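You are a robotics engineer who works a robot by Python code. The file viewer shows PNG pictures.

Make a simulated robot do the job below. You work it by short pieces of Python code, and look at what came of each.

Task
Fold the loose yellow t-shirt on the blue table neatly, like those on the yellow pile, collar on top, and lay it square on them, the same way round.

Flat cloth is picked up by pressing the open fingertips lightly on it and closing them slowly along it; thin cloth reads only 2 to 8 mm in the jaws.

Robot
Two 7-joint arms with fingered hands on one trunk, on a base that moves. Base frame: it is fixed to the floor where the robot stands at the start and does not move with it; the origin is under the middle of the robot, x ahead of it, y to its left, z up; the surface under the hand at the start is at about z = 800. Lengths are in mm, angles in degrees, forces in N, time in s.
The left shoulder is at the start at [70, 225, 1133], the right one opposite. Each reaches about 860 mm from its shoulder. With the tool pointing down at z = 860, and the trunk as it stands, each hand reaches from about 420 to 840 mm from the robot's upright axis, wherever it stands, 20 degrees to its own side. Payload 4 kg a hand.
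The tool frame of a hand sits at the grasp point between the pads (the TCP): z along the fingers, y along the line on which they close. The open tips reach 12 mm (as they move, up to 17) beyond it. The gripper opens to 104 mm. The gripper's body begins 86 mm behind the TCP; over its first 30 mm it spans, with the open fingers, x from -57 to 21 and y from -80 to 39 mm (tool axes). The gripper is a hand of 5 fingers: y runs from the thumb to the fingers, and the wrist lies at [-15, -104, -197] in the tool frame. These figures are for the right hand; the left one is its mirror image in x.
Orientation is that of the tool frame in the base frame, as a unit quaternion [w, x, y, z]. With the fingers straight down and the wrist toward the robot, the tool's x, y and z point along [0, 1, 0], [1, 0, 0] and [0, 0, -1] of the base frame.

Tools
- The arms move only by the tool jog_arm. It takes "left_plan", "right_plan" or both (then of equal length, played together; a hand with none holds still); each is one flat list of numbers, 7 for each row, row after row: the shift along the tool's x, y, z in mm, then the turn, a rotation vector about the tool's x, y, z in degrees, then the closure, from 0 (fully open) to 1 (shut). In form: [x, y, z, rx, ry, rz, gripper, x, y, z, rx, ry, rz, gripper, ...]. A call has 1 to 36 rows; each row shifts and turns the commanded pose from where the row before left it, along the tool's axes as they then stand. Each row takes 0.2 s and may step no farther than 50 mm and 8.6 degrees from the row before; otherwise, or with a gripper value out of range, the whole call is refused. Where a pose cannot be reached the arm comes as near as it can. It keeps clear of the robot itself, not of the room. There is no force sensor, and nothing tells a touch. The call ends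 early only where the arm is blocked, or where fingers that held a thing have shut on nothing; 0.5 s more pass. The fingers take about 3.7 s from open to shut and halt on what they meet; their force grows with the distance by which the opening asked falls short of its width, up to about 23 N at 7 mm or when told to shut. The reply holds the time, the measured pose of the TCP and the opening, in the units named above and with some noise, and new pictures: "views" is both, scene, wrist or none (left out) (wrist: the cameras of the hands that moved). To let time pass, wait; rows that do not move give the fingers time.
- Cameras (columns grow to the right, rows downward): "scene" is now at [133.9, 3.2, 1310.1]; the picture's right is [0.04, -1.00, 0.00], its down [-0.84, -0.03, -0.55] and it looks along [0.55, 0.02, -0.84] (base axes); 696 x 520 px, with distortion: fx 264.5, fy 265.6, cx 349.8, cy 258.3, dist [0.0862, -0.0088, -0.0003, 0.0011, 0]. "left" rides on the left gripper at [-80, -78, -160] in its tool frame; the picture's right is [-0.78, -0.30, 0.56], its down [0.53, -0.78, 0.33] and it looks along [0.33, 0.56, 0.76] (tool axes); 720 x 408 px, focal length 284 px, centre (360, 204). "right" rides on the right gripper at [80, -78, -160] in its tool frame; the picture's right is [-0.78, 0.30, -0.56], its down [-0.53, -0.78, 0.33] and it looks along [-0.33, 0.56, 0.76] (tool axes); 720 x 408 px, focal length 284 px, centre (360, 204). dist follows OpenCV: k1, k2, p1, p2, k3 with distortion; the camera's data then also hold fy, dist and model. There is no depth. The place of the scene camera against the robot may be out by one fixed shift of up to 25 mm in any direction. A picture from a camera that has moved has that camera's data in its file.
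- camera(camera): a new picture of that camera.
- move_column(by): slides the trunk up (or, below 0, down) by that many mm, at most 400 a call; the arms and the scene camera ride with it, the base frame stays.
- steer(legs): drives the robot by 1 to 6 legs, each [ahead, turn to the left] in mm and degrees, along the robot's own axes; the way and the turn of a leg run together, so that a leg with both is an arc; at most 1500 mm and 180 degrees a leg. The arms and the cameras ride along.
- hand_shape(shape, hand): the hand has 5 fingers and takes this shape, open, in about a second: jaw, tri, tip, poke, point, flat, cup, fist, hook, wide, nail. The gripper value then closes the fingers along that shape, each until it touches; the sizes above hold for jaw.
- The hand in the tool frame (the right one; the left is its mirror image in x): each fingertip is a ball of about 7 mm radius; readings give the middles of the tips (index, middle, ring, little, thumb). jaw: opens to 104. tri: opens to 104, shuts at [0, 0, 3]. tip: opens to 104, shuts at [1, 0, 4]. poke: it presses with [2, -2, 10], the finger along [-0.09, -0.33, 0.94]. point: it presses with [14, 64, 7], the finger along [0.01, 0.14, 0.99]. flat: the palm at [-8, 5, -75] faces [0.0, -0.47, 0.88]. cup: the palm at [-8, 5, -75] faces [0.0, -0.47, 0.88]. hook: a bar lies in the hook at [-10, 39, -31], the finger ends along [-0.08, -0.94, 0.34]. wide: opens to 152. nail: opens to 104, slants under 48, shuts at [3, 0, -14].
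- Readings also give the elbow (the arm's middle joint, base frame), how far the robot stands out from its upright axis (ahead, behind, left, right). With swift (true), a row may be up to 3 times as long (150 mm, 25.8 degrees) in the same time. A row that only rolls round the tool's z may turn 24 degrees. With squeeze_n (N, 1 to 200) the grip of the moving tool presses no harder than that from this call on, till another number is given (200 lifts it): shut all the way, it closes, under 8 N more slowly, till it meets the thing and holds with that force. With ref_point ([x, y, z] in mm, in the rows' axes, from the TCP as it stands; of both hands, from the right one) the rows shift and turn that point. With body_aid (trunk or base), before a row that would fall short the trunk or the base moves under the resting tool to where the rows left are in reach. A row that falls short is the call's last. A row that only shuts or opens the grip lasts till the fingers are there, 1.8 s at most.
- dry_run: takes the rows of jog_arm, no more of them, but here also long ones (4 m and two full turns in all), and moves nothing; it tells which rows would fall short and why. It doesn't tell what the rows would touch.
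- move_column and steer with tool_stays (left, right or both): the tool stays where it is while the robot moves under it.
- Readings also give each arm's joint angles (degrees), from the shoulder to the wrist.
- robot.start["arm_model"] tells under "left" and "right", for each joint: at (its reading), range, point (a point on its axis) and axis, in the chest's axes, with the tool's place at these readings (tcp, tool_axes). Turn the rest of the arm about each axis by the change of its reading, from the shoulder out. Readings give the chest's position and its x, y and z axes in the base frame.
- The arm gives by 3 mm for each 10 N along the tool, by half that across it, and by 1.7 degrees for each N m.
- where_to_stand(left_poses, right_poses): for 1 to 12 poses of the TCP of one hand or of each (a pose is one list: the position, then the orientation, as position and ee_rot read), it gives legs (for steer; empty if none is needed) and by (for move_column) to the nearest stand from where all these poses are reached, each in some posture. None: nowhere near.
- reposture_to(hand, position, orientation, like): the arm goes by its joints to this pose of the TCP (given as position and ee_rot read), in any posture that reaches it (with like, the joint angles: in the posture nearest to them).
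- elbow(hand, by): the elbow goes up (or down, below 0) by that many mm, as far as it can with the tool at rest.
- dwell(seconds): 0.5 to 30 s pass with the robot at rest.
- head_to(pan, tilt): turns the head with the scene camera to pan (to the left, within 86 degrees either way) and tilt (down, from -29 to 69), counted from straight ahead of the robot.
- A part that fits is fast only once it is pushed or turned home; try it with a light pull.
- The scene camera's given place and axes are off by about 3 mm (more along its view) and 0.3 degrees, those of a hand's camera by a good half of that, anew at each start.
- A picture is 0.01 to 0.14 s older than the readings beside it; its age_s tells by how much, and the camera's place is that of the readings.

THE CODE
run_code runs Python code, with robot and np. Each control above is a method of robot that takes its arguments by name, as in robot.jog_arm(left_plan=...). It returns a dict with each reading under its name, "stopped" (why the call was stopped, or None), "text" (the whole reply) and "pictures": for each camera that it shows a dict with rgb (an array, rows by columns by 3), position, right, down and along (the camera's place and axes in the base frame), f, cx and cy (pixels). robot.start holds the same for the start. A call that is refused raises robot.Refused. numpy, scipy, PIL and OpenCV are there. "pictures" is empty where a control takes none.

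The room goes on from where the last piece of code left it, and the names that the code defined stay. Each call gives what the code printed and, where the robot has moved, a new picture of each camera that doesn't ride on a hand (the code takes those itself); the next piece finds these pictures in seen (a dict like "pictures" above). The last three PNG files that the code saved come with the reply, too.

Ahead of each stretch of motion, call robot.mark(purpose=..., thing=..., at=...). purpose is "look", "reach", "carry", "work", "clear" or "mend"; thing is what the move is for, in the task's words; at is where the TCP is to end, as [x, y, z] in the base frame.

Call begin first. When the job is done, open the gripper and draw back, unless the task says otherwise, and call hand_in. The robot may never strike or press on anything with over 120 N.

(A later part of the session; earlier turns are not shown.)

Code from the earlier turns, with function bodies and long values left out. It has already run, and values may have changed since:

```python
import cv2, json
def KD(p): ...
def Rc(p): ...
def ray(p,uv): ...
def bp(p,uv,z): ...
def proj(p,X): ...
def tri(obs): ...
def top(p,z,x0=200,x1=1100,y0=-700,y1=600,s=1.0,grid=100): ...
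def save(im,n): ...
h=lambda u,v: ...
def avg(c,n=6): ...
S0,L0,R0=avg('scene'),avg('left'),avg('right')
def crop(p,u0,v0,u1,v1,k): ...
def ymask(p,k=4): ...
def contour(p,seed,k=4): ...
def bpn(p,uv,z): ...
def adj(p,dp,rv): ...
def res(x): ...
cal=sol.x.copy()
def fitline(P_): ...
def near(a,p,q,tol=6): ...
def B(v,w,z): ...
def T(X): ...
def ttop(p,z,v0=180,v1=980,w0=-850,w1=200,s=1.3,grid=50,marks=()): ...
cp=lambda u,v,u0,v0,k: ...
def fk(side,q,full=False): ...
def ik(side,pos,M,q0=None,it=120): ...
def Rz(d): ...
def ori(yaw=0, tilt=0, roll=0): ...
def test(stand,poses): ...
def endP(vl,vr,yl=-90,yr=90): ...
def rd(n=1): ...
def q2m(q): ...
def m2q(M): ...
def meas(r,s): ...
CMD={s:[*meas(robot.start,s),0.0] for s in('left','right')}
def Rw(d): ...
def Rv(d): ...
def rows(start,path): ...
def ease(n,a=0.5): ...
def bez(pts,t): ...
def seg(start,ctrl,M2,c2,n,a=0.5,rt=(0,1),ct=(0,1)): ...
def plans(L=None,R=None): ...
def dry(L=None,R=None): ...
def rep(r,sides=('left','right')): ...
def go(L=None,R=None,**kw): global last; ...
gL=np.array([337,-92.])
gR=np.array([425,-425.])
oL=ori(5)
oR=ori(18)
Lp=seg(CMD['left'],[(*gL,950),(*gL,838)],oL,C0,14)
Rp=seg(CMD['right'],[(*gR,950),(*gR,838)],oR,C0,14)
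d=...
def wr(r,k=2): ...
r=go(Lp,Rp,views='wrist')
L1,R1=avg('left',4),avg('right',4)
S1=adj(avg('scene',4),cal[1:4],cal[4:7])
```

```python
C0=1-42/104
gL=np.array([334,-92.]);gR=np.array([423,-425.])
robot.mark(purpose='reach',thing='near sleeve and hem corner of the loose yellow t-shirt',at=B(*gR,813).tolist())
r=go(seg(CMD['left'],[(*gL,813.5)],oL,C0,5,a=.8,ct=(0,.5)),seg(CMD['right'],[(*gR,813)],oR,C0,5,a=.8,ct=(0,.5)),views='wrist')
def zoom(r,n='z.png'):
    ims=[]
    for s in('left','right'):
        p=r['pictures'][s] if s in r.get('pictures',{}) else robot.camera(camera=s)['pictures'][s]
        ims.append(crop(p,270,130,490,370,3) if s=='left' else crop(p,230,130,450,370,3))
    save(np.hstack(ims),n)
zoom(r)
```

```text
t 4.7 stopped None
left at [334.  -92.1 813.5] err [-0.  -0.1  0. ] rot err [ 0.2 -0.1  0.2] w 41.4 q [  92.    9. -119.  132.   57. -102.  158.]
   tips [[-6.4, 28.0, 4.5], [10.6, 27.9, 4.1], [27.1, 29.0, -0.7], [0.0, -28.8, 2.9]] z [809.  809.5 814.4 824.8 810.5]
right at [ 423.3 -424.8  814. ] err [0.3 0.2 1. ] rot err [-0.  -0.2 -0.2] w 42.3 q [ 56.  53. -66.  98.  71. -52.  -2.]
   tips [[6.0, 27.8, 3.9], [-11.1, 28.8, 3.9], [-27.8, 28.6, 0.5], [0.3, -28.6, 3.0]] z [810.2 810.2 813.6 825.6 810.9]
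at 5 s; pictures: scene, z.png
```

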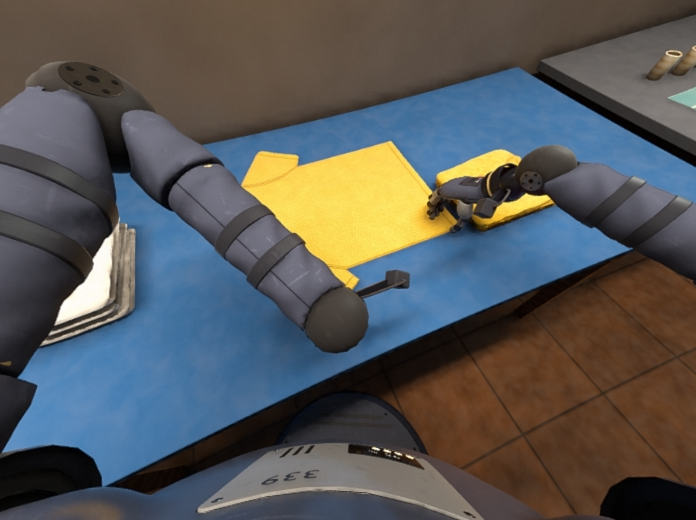

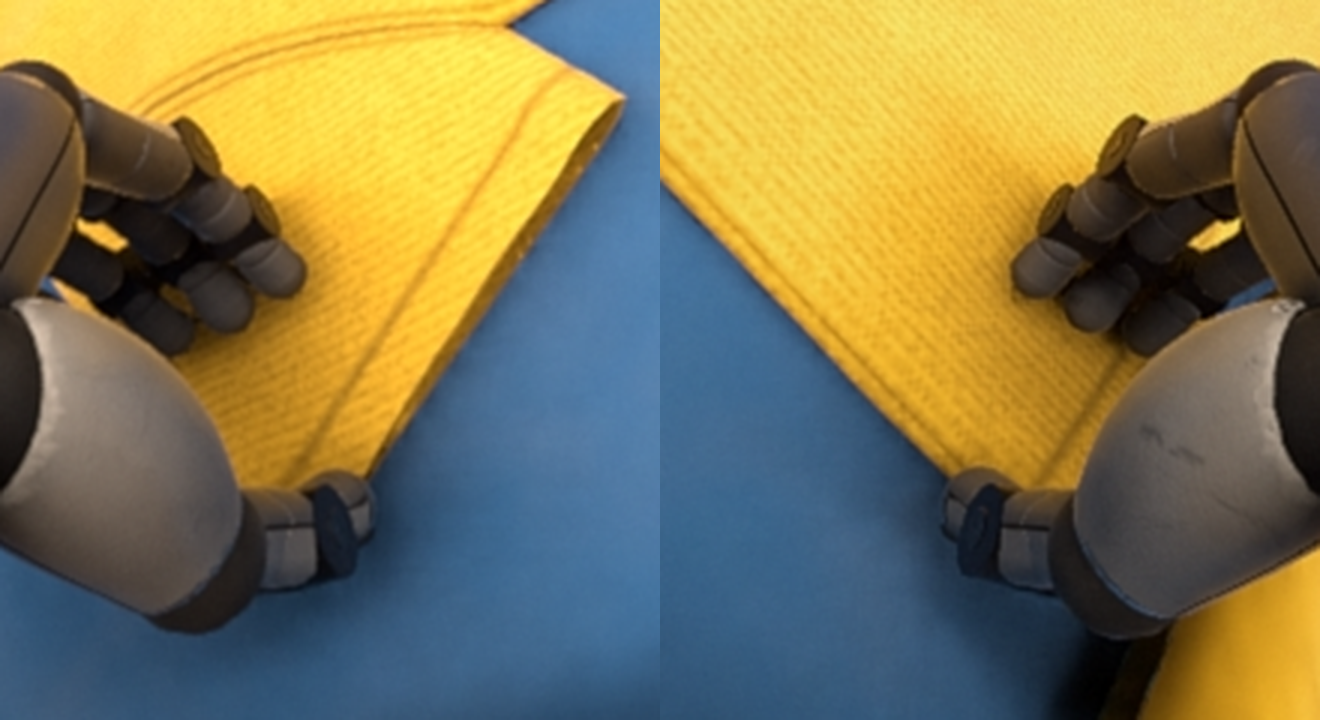

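```python
robot.mark(purpose='work',thing='pinch the near side of the loose yellow t-shirt',at=B(*gR,810).tolist())
r=go(seg(CMD['left'],[(*gL,810)],oL,C0,2),seg(CMD['right'],[(*gR,810)],oR,C0,2),views='wrist');zoom(r)
```

```text
t 5.6 stopped None
left at [334.  -91.8 812.7] err [0.  0.2 2.7] rot err [ 0.1 -0.3  0.2] w 42.6 q [  92.    9. -119.  132.   57. -103.  158.]
   tips [[-6.4, 28.0, 4.5], [11.3, 28.2, 2.7], [27.1, 29.0, -0.7], [0.0, -28.8, 2.9]] z [808.4 810.2 813.6 824.  809.6]
right at [ 423.5 -424.4  813.5] err [0.5 0.6 3.5] rot err [-0.  -0.5 -0.2] w 42.6 q [ 56.  53. -66.  98.  71. -52.  -2.]
   tips [[6.0, 27.2, 3.6], [-11.4, 27.2, 4.3], [-27.8, 28.6, 0.5], [0.3, -28.6, 3.0]] z [810.1 809.5 813.3 825.4 810.3]
at 6 s; pictures: scene, z.png
```

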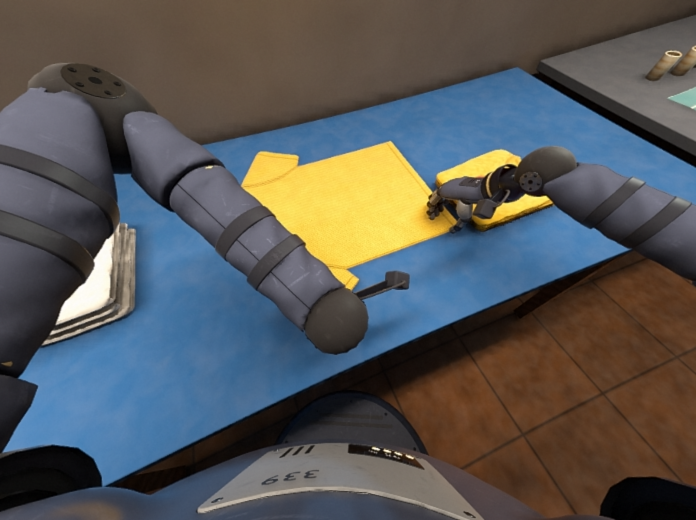

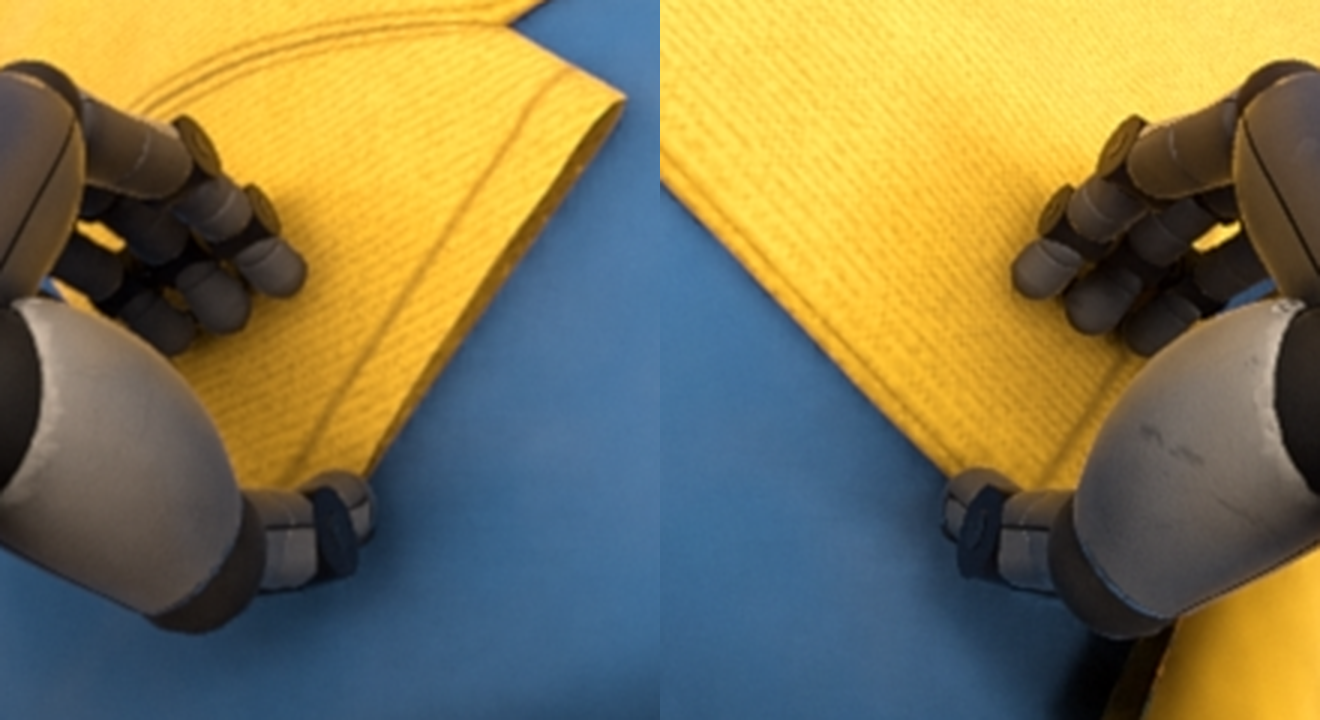

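```python
def pinch(s,z,c1,n,k=0.5):
    p,M,c=CMD[s];y=M[:,1].copy();y[2]=0;o=[]
    for i in range(1,n+1):
        ci=c+(c1-c)*i/n;q=np.array(p,float)+y*k*104*(ci-c);q[2]=z;o.append((q,M,ci))
    return o
r=go(pinch('left',811.3,1-20/104,6,.45),pinch('right',812,1-20/104,6,.45),views='wrist');zoom(r)
```

```text
t 7.3 stopped None
left at [343.2 -91.  812.6] err [-0.6  0.2  1.3] rot err [ 0.2 -0.1  0.2] w 19.9 q [  92.   10. -119.  132.   56. -101.  156.]
   tips [[-4.8, 14.9, 3.0], [10.8, 16.2, 2.5], [26.9, 17.5, -0.3], [0.0, -16.5, 2.6]] z [809.6 810.2 813.  824.9 810. ]
right at [ 431.7 -422.   813.7] err [-0.7 -0.   1.7] rot err [-0.  -0.2 -0.2] w 21.3 q [ 57.  52. -66.  97.  71. -52.  -2.]
   tips [[6.4, 17.2, 4.1], [-11.2, 16.8, 3.6], [-27.1, 17.2, -0.5], [0.3, -18.1, 2.6]] z [809.6 810.2 814.3 826.9 811.1]
at 7 s; pictures: scene, z.png
```

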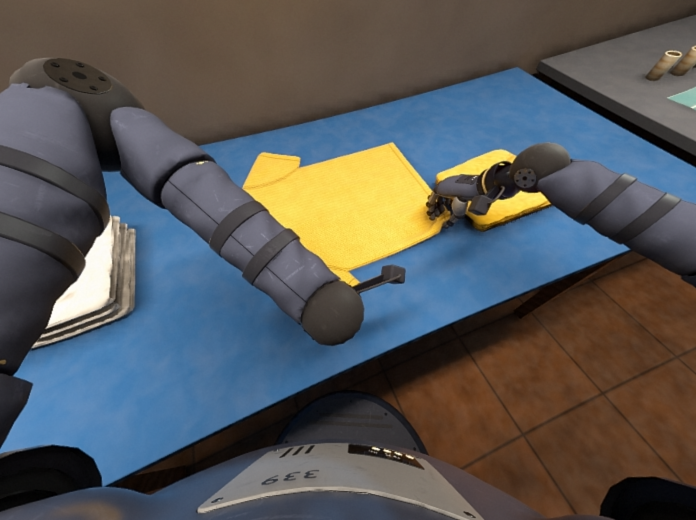

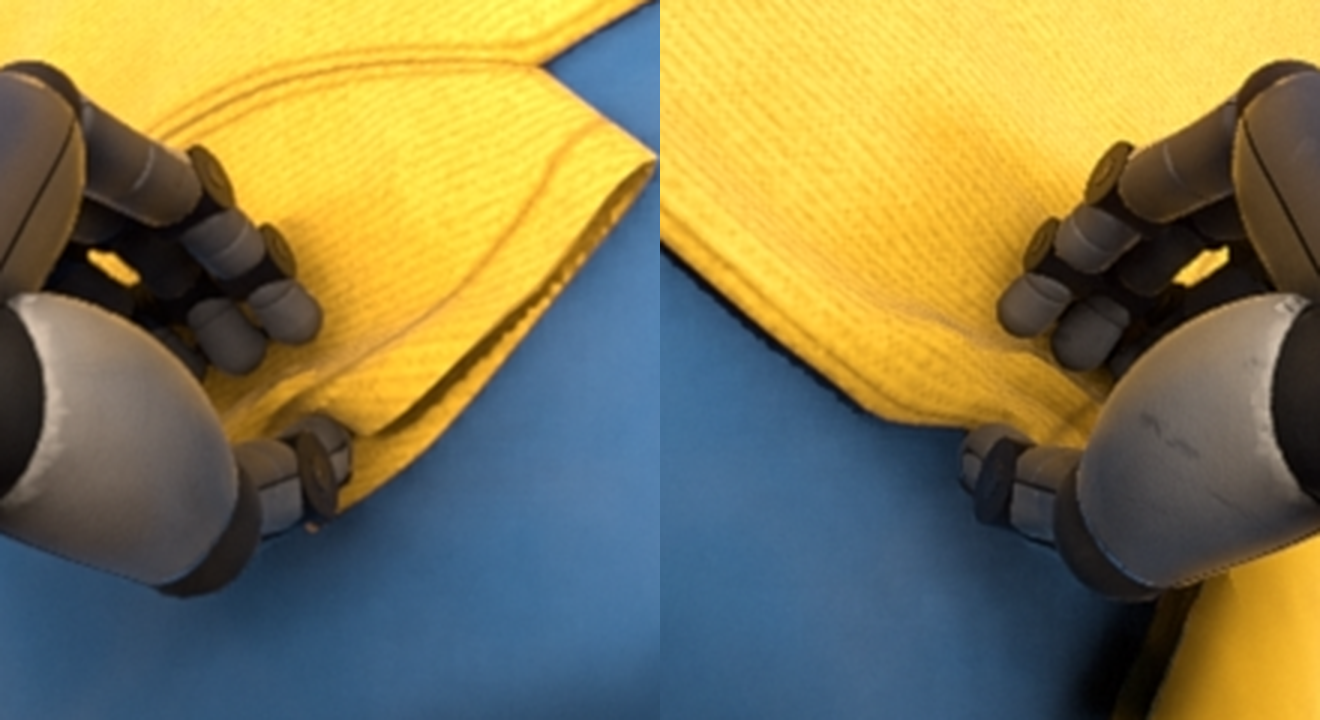

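```python
Lp=pinch('left',811.5,1,6,.35);Rp=pinch('right',812.3,1,6,.35)
r=go(Lp+[Lp[-1]],Rp+[Rp[-1]],views='wrist');zoom(r)
```

```text
t 9.4 stopped None
left at [351.  -90.  812.7] err [0.1 0.5 1.2] rot err [ 0.2 -0.1  0.2] w 6.2 q [  93.   12. -120.  132.   56. -100.  155.]
   tips [[-6.4, 9.9, 3.3], [10.8, 8.1, 2.6], [26.1, 6.5, 0.4], [-1.0, -1.7, -1.3]] z [809.4 810.2 812.4 824.3 814. ]
right at [ 439.  -420.2  814. ] err [-0.1 -0.4  1.7] rot err [-0.  -0.2 -0.2] w 7.3 q [ 57.  50. -66.  96.  71. -53.  -2.]
   tips [[4.8, 12.6, 4.2], [-10.5, 12.5, 3.1], [-27.2, 8.0, 0.8], [0.9, -5.5, 1.4]] z [809.8 810.9 813.2 826.9 812.6]
at 9 s; pictures: scene, z.png
```

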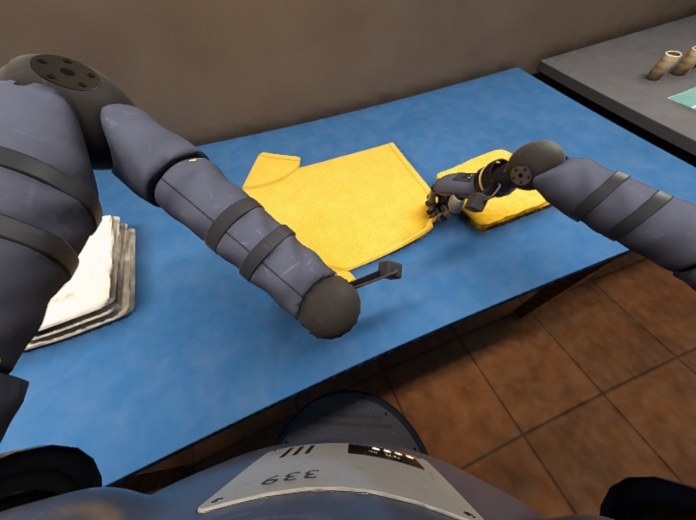

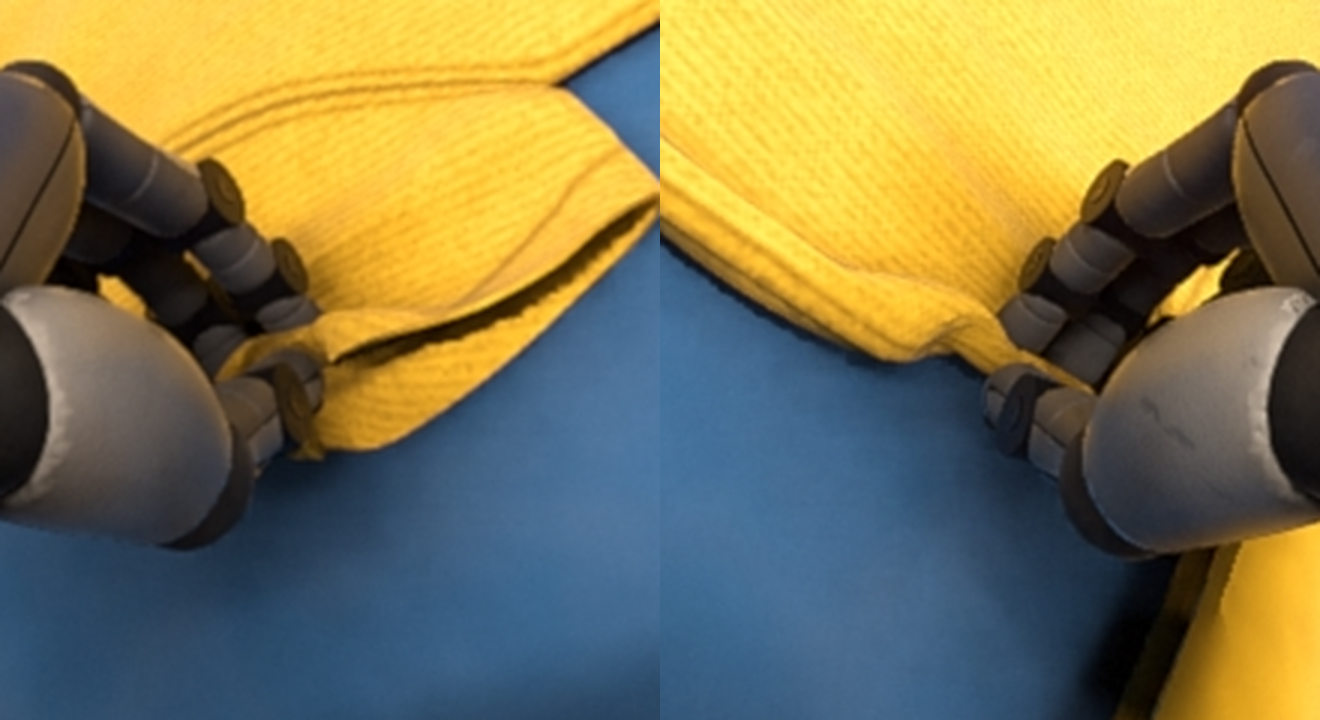

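```python
def arc(p0,p1,hgt,M0,rot,ang,ths):
    p0=np.array(p0,float);p1=np.array(p1,float);o=[]
    for t in np.radians(ths):
        s=(1-np.cos(t))/2;q=p0+(p1-p0)*s;q[2]+=hgt*np.sin(t)
        o.append((q,rot(ang*t/np.pi)@M0,1.0))
    return o
pL0=np.array(CMD['left'][0]);pR0=np.array(CMD['right'][0])
aL=lambda th:arc(pL0,(612,-91,832),92,oL,Rw,36,th)
aR=lambda th:arc(pR0,(528,-422,832),36,oR,Rw,26,th)
th=95*ease(10,.5)
robot.mark(purpose='work',thing='fold the near side of the loose yellow t-shirt inward',at=B(528,-422,832).tolist())
r=go(aL(th),aR(th),views='wrist');wr(r)
```

```text
t 11.9 stopped None
left at [493.1 -90.6 914.3] err [0.3 0.1 0. ] rot err [ 0.1  0.1 -0.1] w 5.9 q [ 104.   36. -106.  111.   80.  -84.  105.]
   tips [[-6.4, 9.9, 3.3], [10.8, 8.1, 2.6], [26.1, 6.5, 0.4], [-1.0, -1.7, -1.3]] z [907.8 909.5 912.6 924.2 916.1]
right at [ 487.4 -420.6  858.8] err [ 0.   0.4 -0.1] rot err [-0.1 -0.   0. ] w 5.9 q [ 71.  36. -69.  75.  79. -72.  -7.]
   tips [[5.9, 12.8, 4.2], [-11.8, 11.0, 2.4], [-26.3, 4.9, -0.1], [1.5, -3.7, 0.5]] z [852.3 853.1 855.9 865.3 859.3]
at 12 s; pictures: scene, left.png, right.png
```

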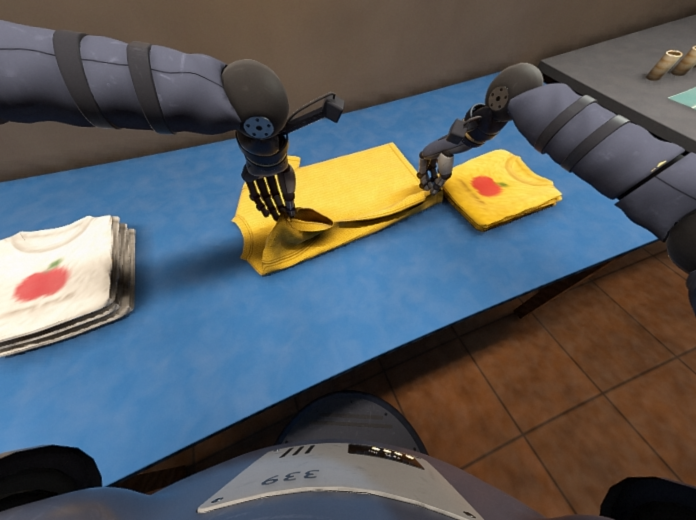

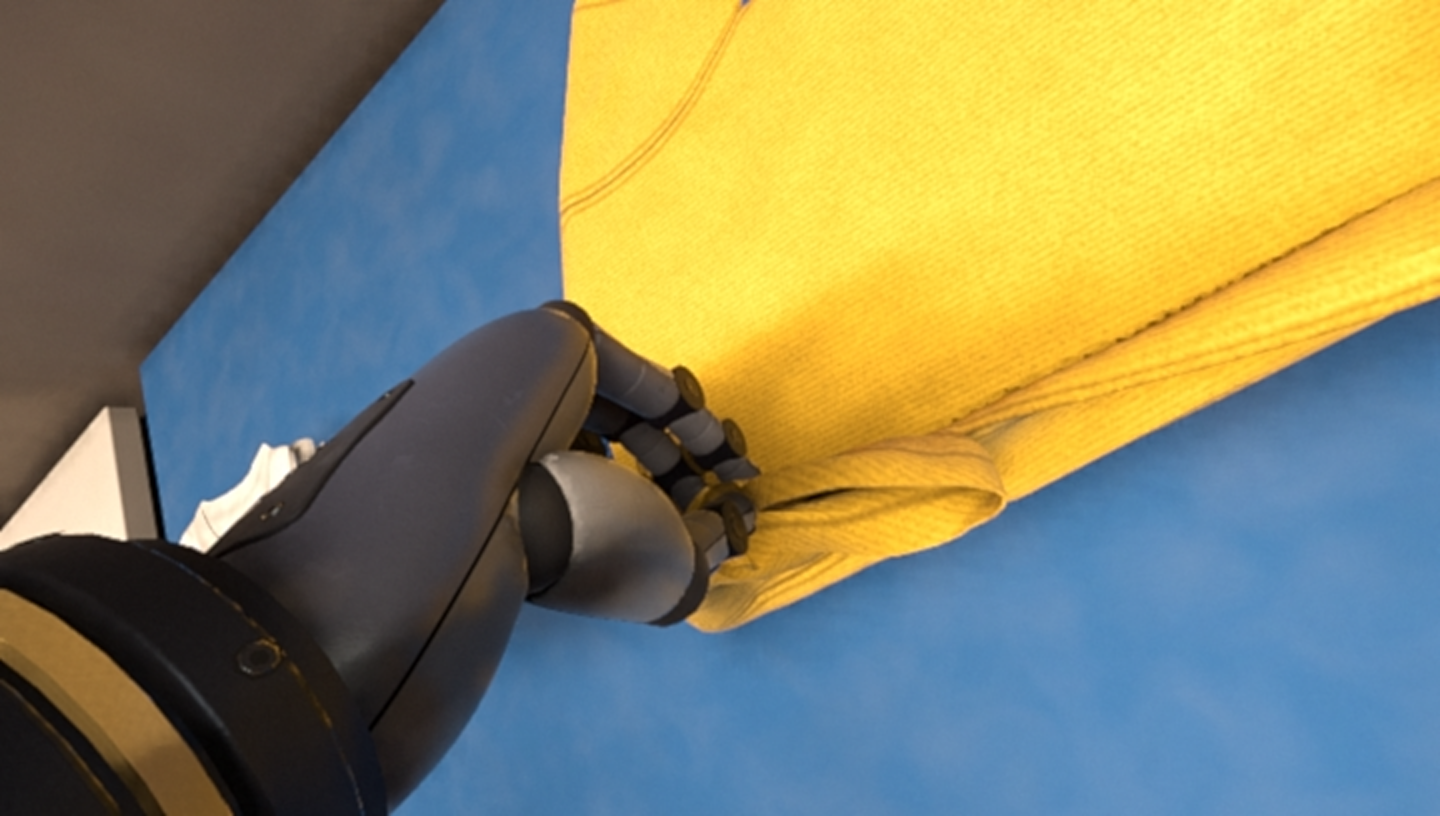

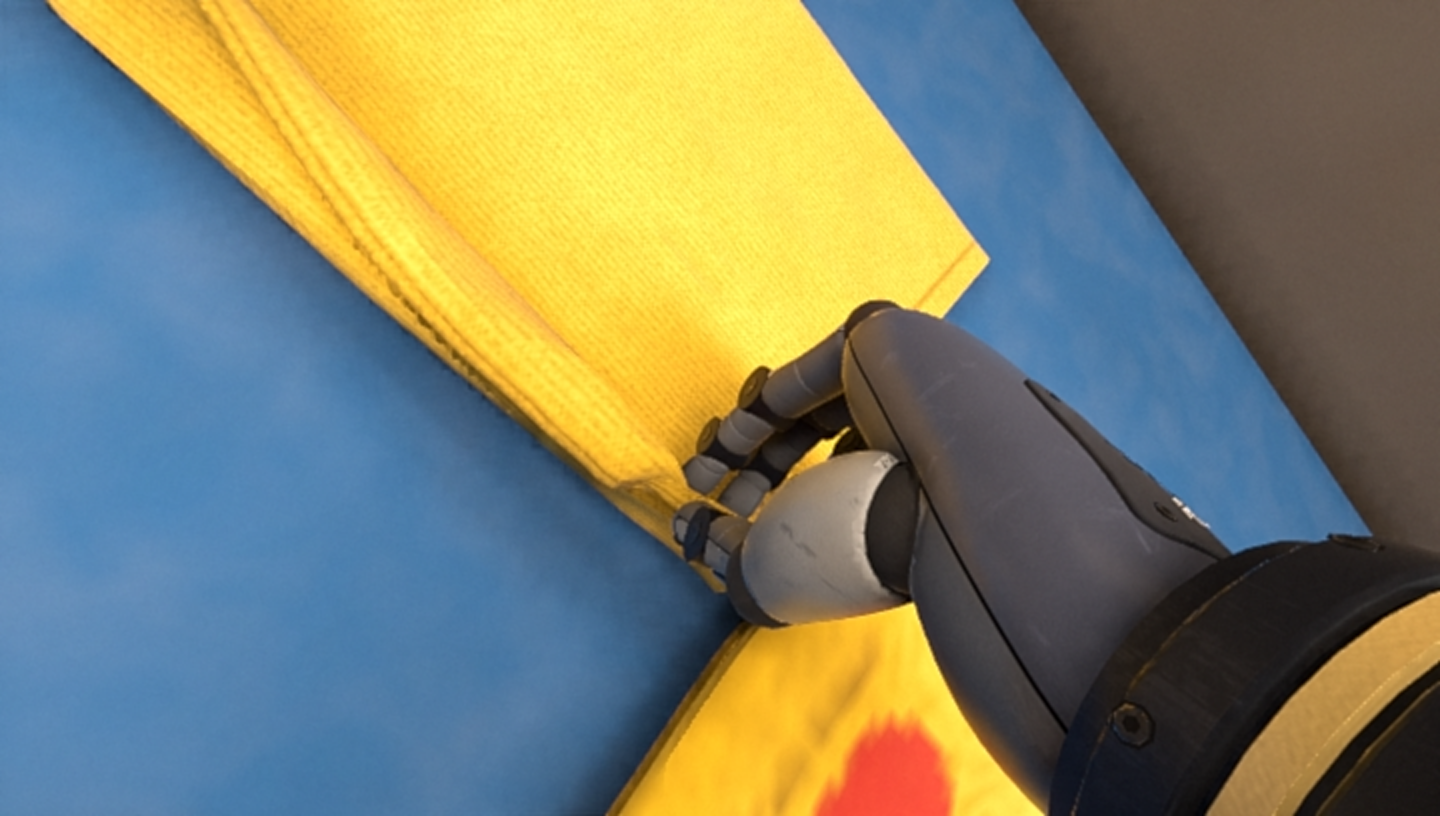

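```python
def sc(n=3): return adj(avg('scene',n),cal[1:4],cal[4:7])
S2=sc(5)
save(np.hstack([ttop(S2,836,300,650,-780,-430,2),ttop(S2,802,300,650,-780,-430,2)]),'a.png')
th=95+85*ease(9,.5)
r=go(aL(th),aR(th),views='wrist')
S3=sc();save(ttop(S3,808,330,900,-520,100,2),'b.png')
save(np.vstack([r['pictures'][s]['rgb'] for s in('left','right')]),'c.png')
```

```text
t 14.9 stopped None
left at [611.8 -90.8 832.1] err [-0.2  0.2  0.1] rot err [-0.  -0.2 -0.1] w 5.9 q [  91.   29. -106.   68.   94.  -78.   68.]
   tips [[-6.5, 10.7, 4.1], [10.8, 8.1, 2.6], [26.1, 6.5, 0.4], [-0.6, 0.0, -1.8]] z [822.2 825.8 829.3 839.1 833.5]
right at [ 527.8 -422.1  832.6] err [-0.2 -0.1  0.6] rot err [ 0.1  0.  -0.2] w 5.6 q [ 76.  17. -71.  41.  82. -81. -19.]
   tips [[5.9, 12.8, 4.2], [-11.8, 11.0, 2.4], [-26.3, 4.9, -0.1], [1.8, -3.9, 1.1]] z [824.3 824.2 827.  834.  833.5]
at 15 s; pictures: scene, a.png, b.png, c.png
```

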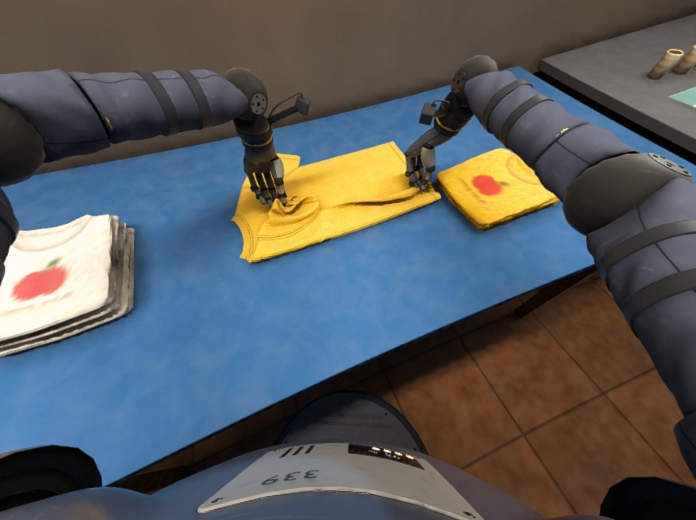

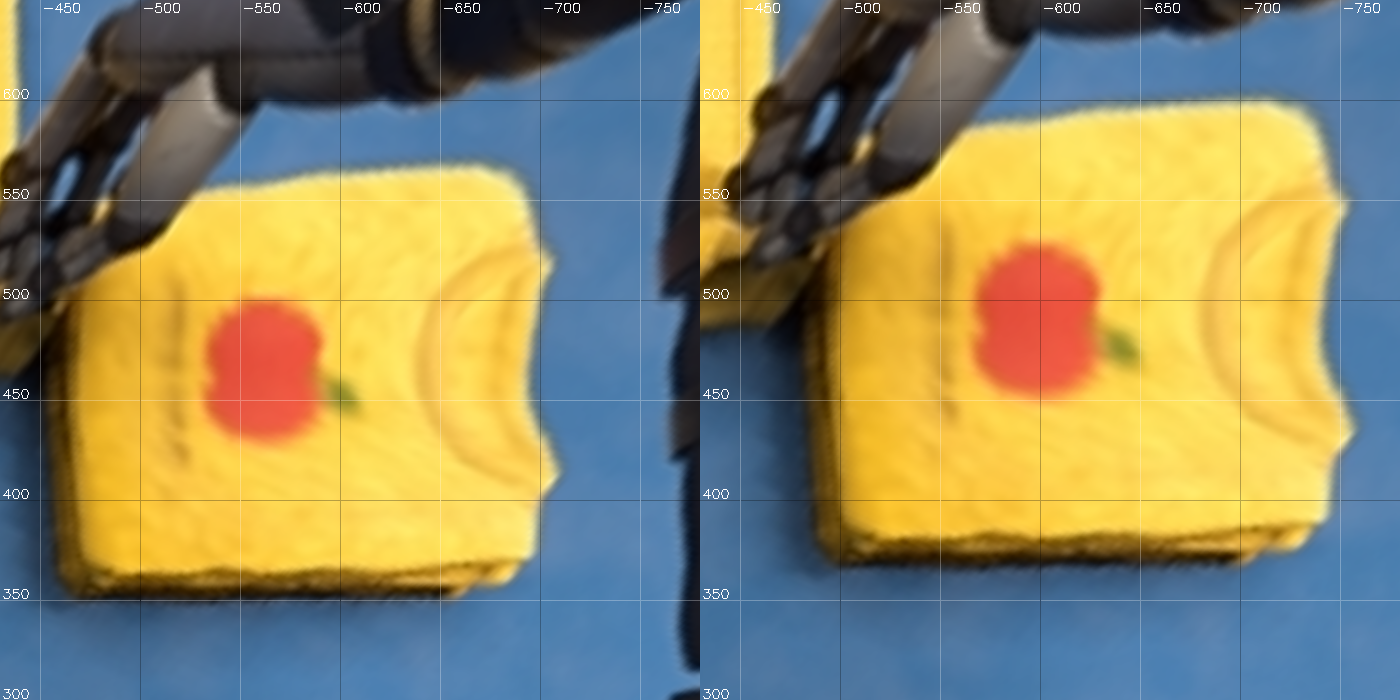

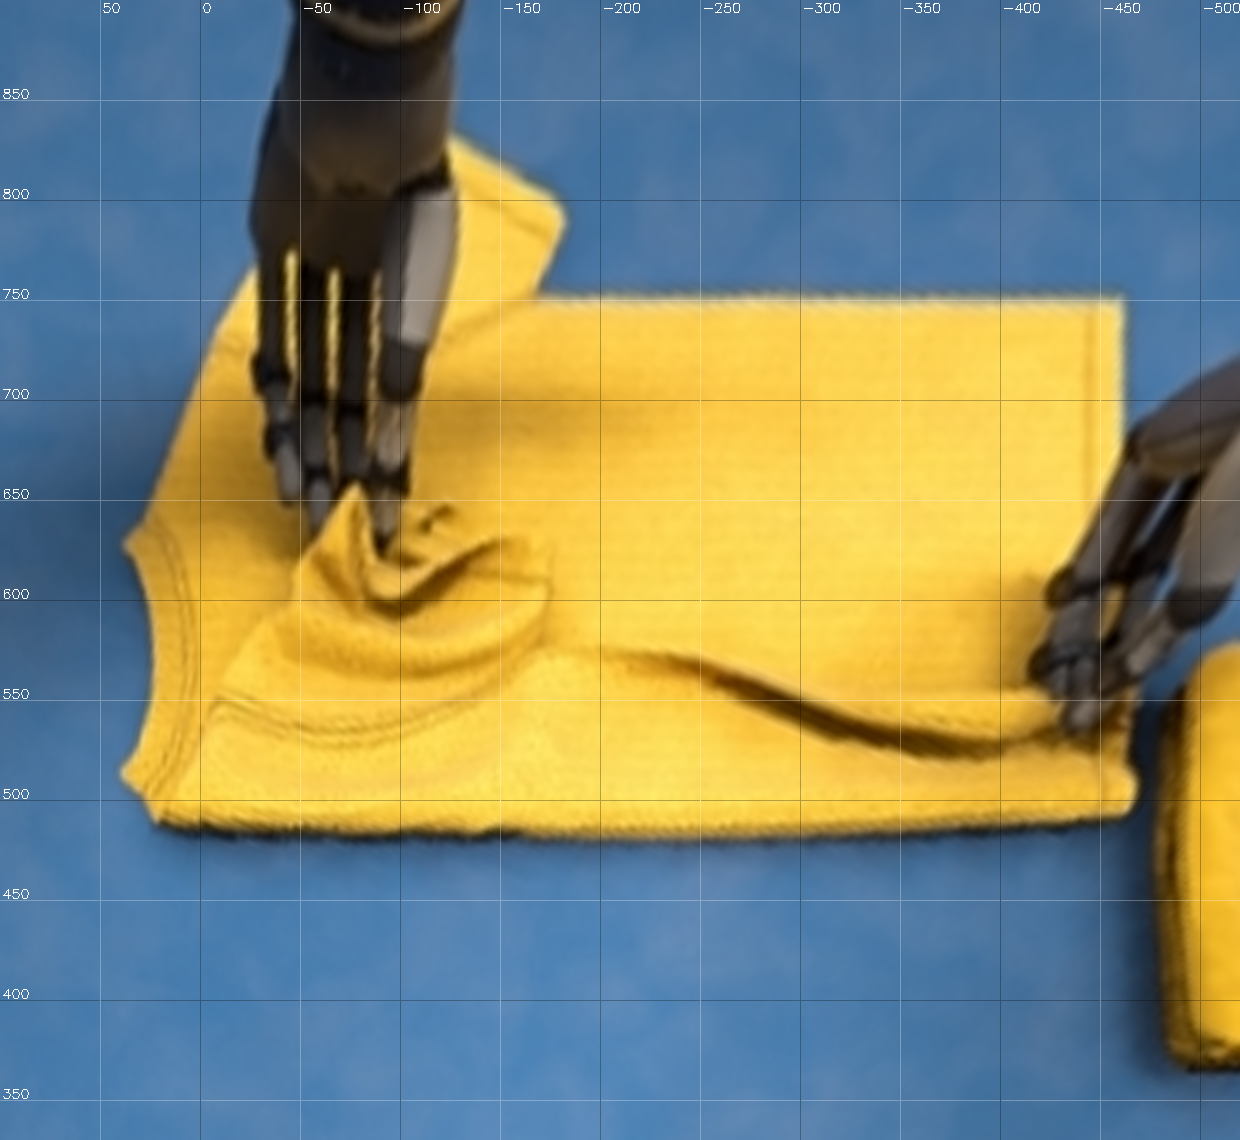

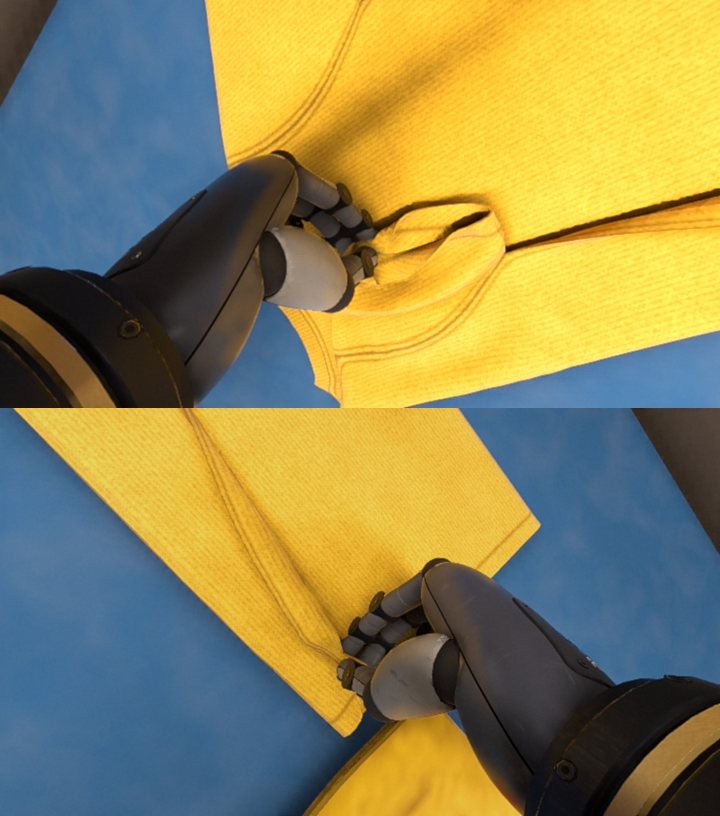

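```python
def off(s,d): return np.array(CMD[s][0])+np.array(d,float)
def chain(s,*parts):
    st=CMD[s];o=[]
    for ctrl,M,c,n,kw in parts:
        o+=seg(st,ctrl,M if M is not None else st[1],c,n,**kw);st=o[-1]
    return o
c30=1-32/104
Lp=chain('left',([(598,-91,831)],None,1,3,{}),([(598,-91,832)],None,c30,5,{}),([(660,-91,835),(665,-91,900)],Rw(10)@oL,c30,8,{}))
Rp=chain('right',([(514,-422,830)],None,1,3,{}),([(514,-422,831)],None,c30,5,{}),([(575,-422,832),(578,-415,900)],Rw(0)@oR,c30,8,{}))
dry(Lp,Rp)
robot.mark(purpose='clear',thing='near side of the loose yellow t-shirt',at=B(578,-415,900).tolist())
r=go(Lp,Rp,views='wrist')
S3=sc();save(ttop(S3,806,330,900,-520,100,2),'b.png')
save(np.vstack([r['pictures'][s]['rgb'] for s in('left','right')]),'c.png')
```

```text
left_plan 16 max step 16.4 4.0
right_plan 16 max step 16.4 4.0
every row is in reach
left fingertips at the last pose, as now bent (base frame): [[652.0, 199.0, 894.0], [642.0, 214.0, 896.0], [632.0, 227.0, 899.0], [627.0, 242.0, 911.0], [641.0, 199.0, 901.0]]
right fingertips at the last pose, as now bent (base frame): [[704.0, -118.0, 896.0], [716.0, -132.0, 897.0], [722.0, -147.0, 900.0], [734.0, -156.0, 912.0], [695.0, -132.0, 899.0]]
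t 19.6 stopped None
left at [665.  -90.4 899.8] err [ 0.   0.6 -0.2] rot err [ 0.1 -0.1  0. ] w 30.8 q [ 100.   32. -109.   82.   72.  -74.   84.]
   tips [[-4.9, 23.1, 4.0], [10.9, 22.7, 4.3], [27.5, 23.7, 0.1], [-0.6, -23.7, 2.9]] z [891.8 891.9 896.1 907.7 901. ]
right at [ 578.2 -414.9  900.4] err [0.2 0.1 0.4] rot err [-0.1  0.1 -0. ] w 31.9 q [ 74.  27. -65.  64.  77. -62. -12.]
   tips [[5.8, 22.8, 3.6], [-10.8, 22.8, 3.7], [-27.5, 22.5, -0.1], [-0.2, -22.9, 3.6]] z [896.8 896.7 900.5 912.4 896.8]
at 20 s; pictures: scene, b.png, c.png
```

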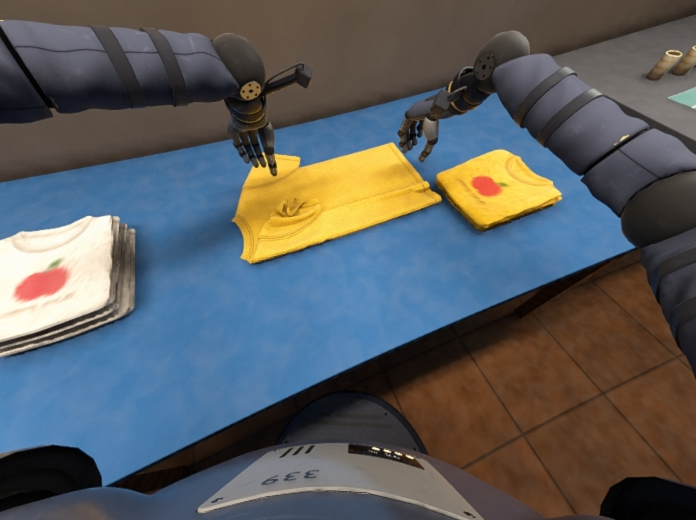

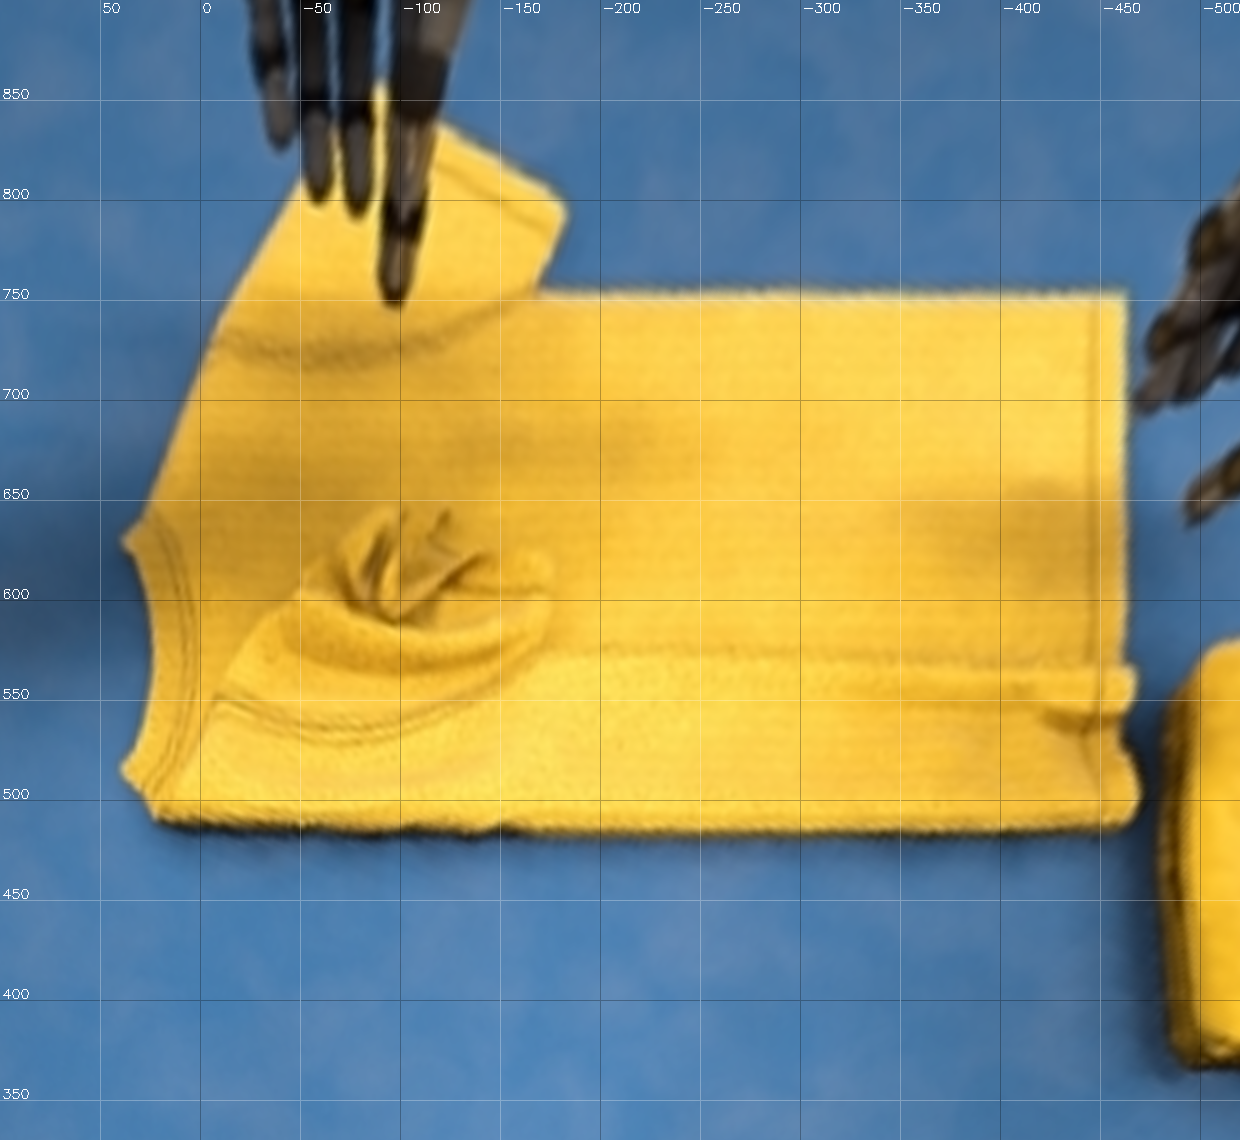

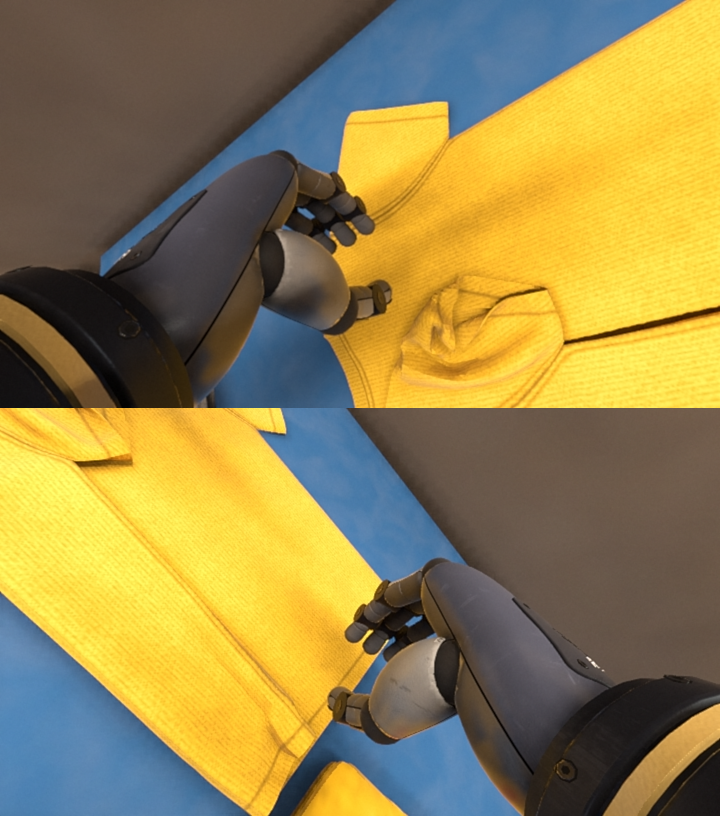

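```python
L3,R3=avg('left',4),avg('right',4);S3=sc(6)
save(crop(L3,380,250,590,408,6),'a.png');save(crop(S3,250,180,340,250,12),'b.png')
save(np.hstack([ttop(p,815,500,720,-220,20,2.2) for p in (S3,L3,R3)]),'c.png')
```

```text
at 20 s; pictures: a.png, b.png, c.png
```

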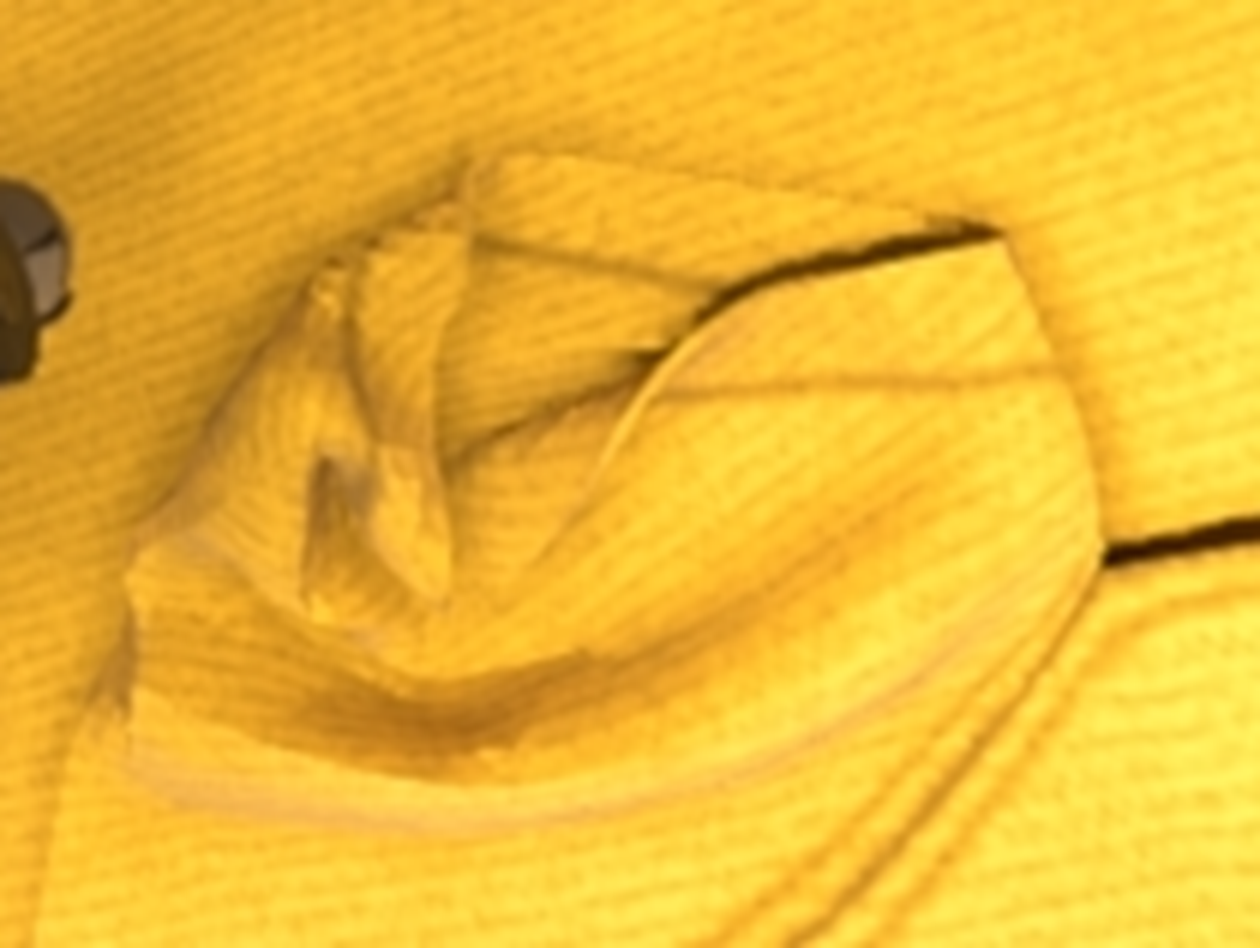

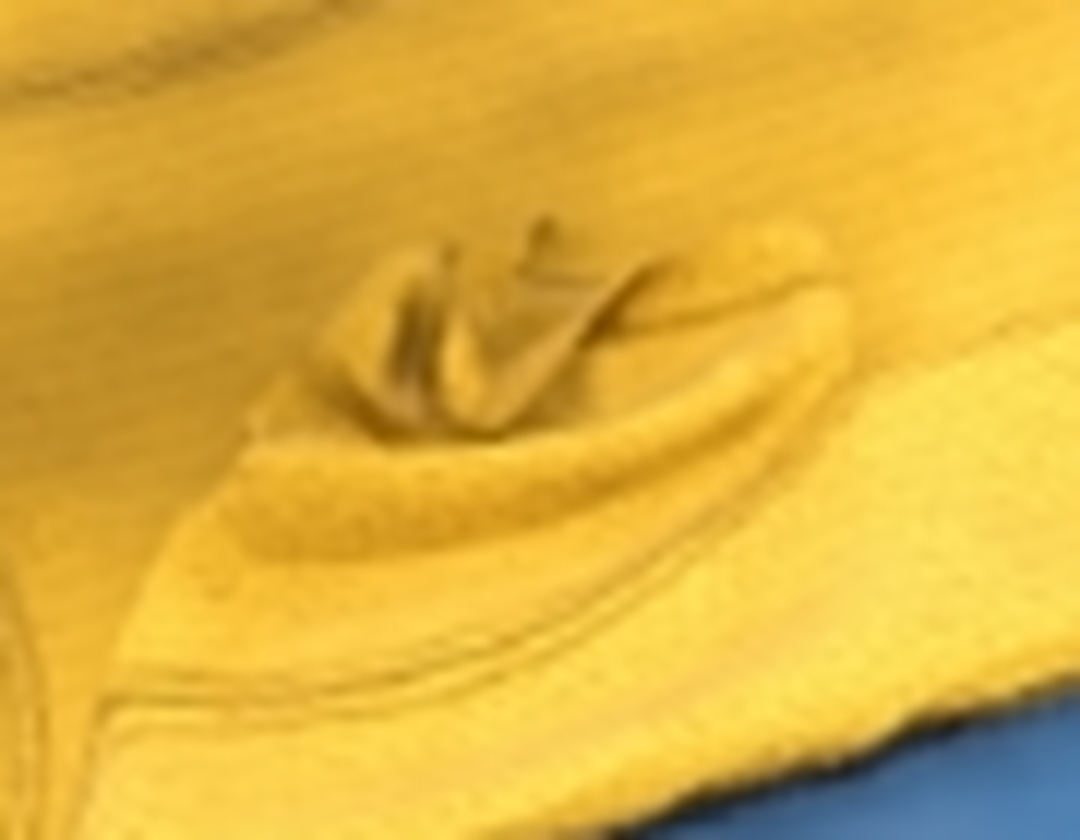

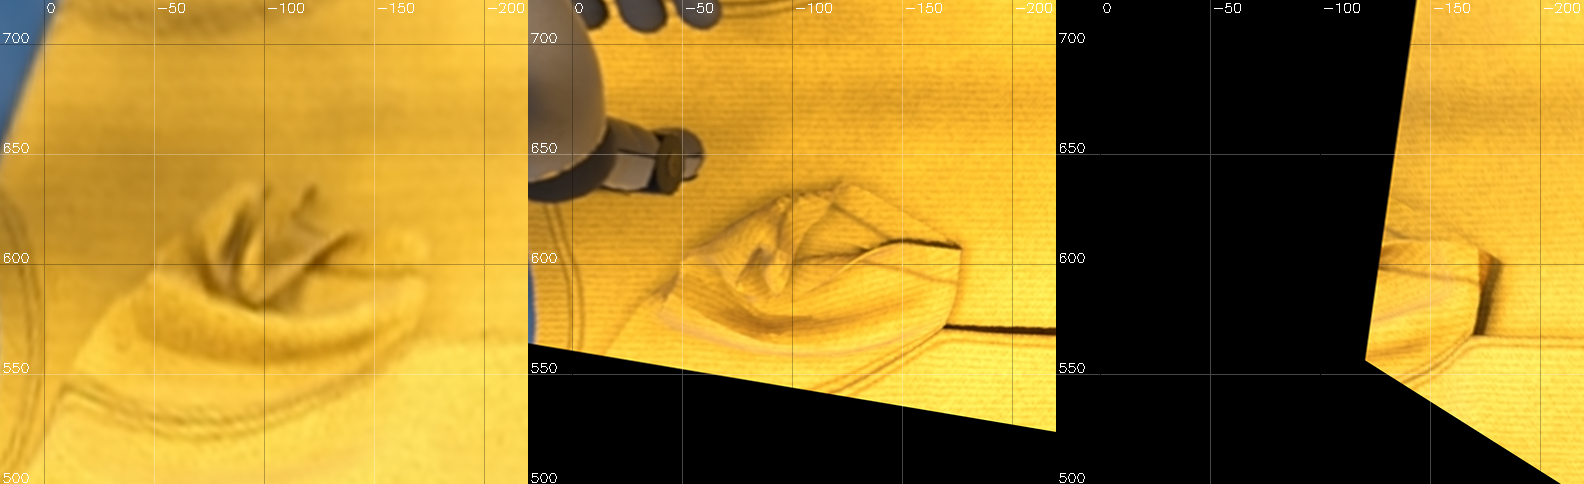

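```python
oS=Rw(15)@ori(0)
Lp=chain('left',([(535,-99,900),(524,-99,870),(526,-99,827)],oS,c30,8,{}),([(540,-99,825.5)],None,c30,1,{}),([(660,-97,824.5)],None,c30,9,dict(a=.2)),([(690,-97,826),(690,-97,900)],Rw(5)@ori(0),c30,5,{}))
robot.mark(purpose='work',thing='smooth the near sleeve of the loose yellow t-shirt',at=B(690,-97,900).tolist())
r=go(Lp,None,views='wrist')
S3=sc();save(ttop(S3,806,330,900,-520,100,2),'b.png');L3=avg('left',3)
save(crop(L3,360,220,620,408,5),'a.png')
```

```text
t 24.6 stopped None
left at [690.3 -96.6 899.4] err [ 0.3  0.4 -0.6] rot err [ 0.1  0.1 -0. ] w 30.8 q [ 101.   32. -112.   81.   69.  -68.   81.]
   tips [[-4.9, 23.1, 4.0], [10.9, 22.7, 4.3], [27.5, 23.7, 0.1], [-0.6, -23.7, 2.9]] z [893.3 893.1 897.3 908.9 898.6]
at 25 s; pictures: scene, b.png, a.png
```

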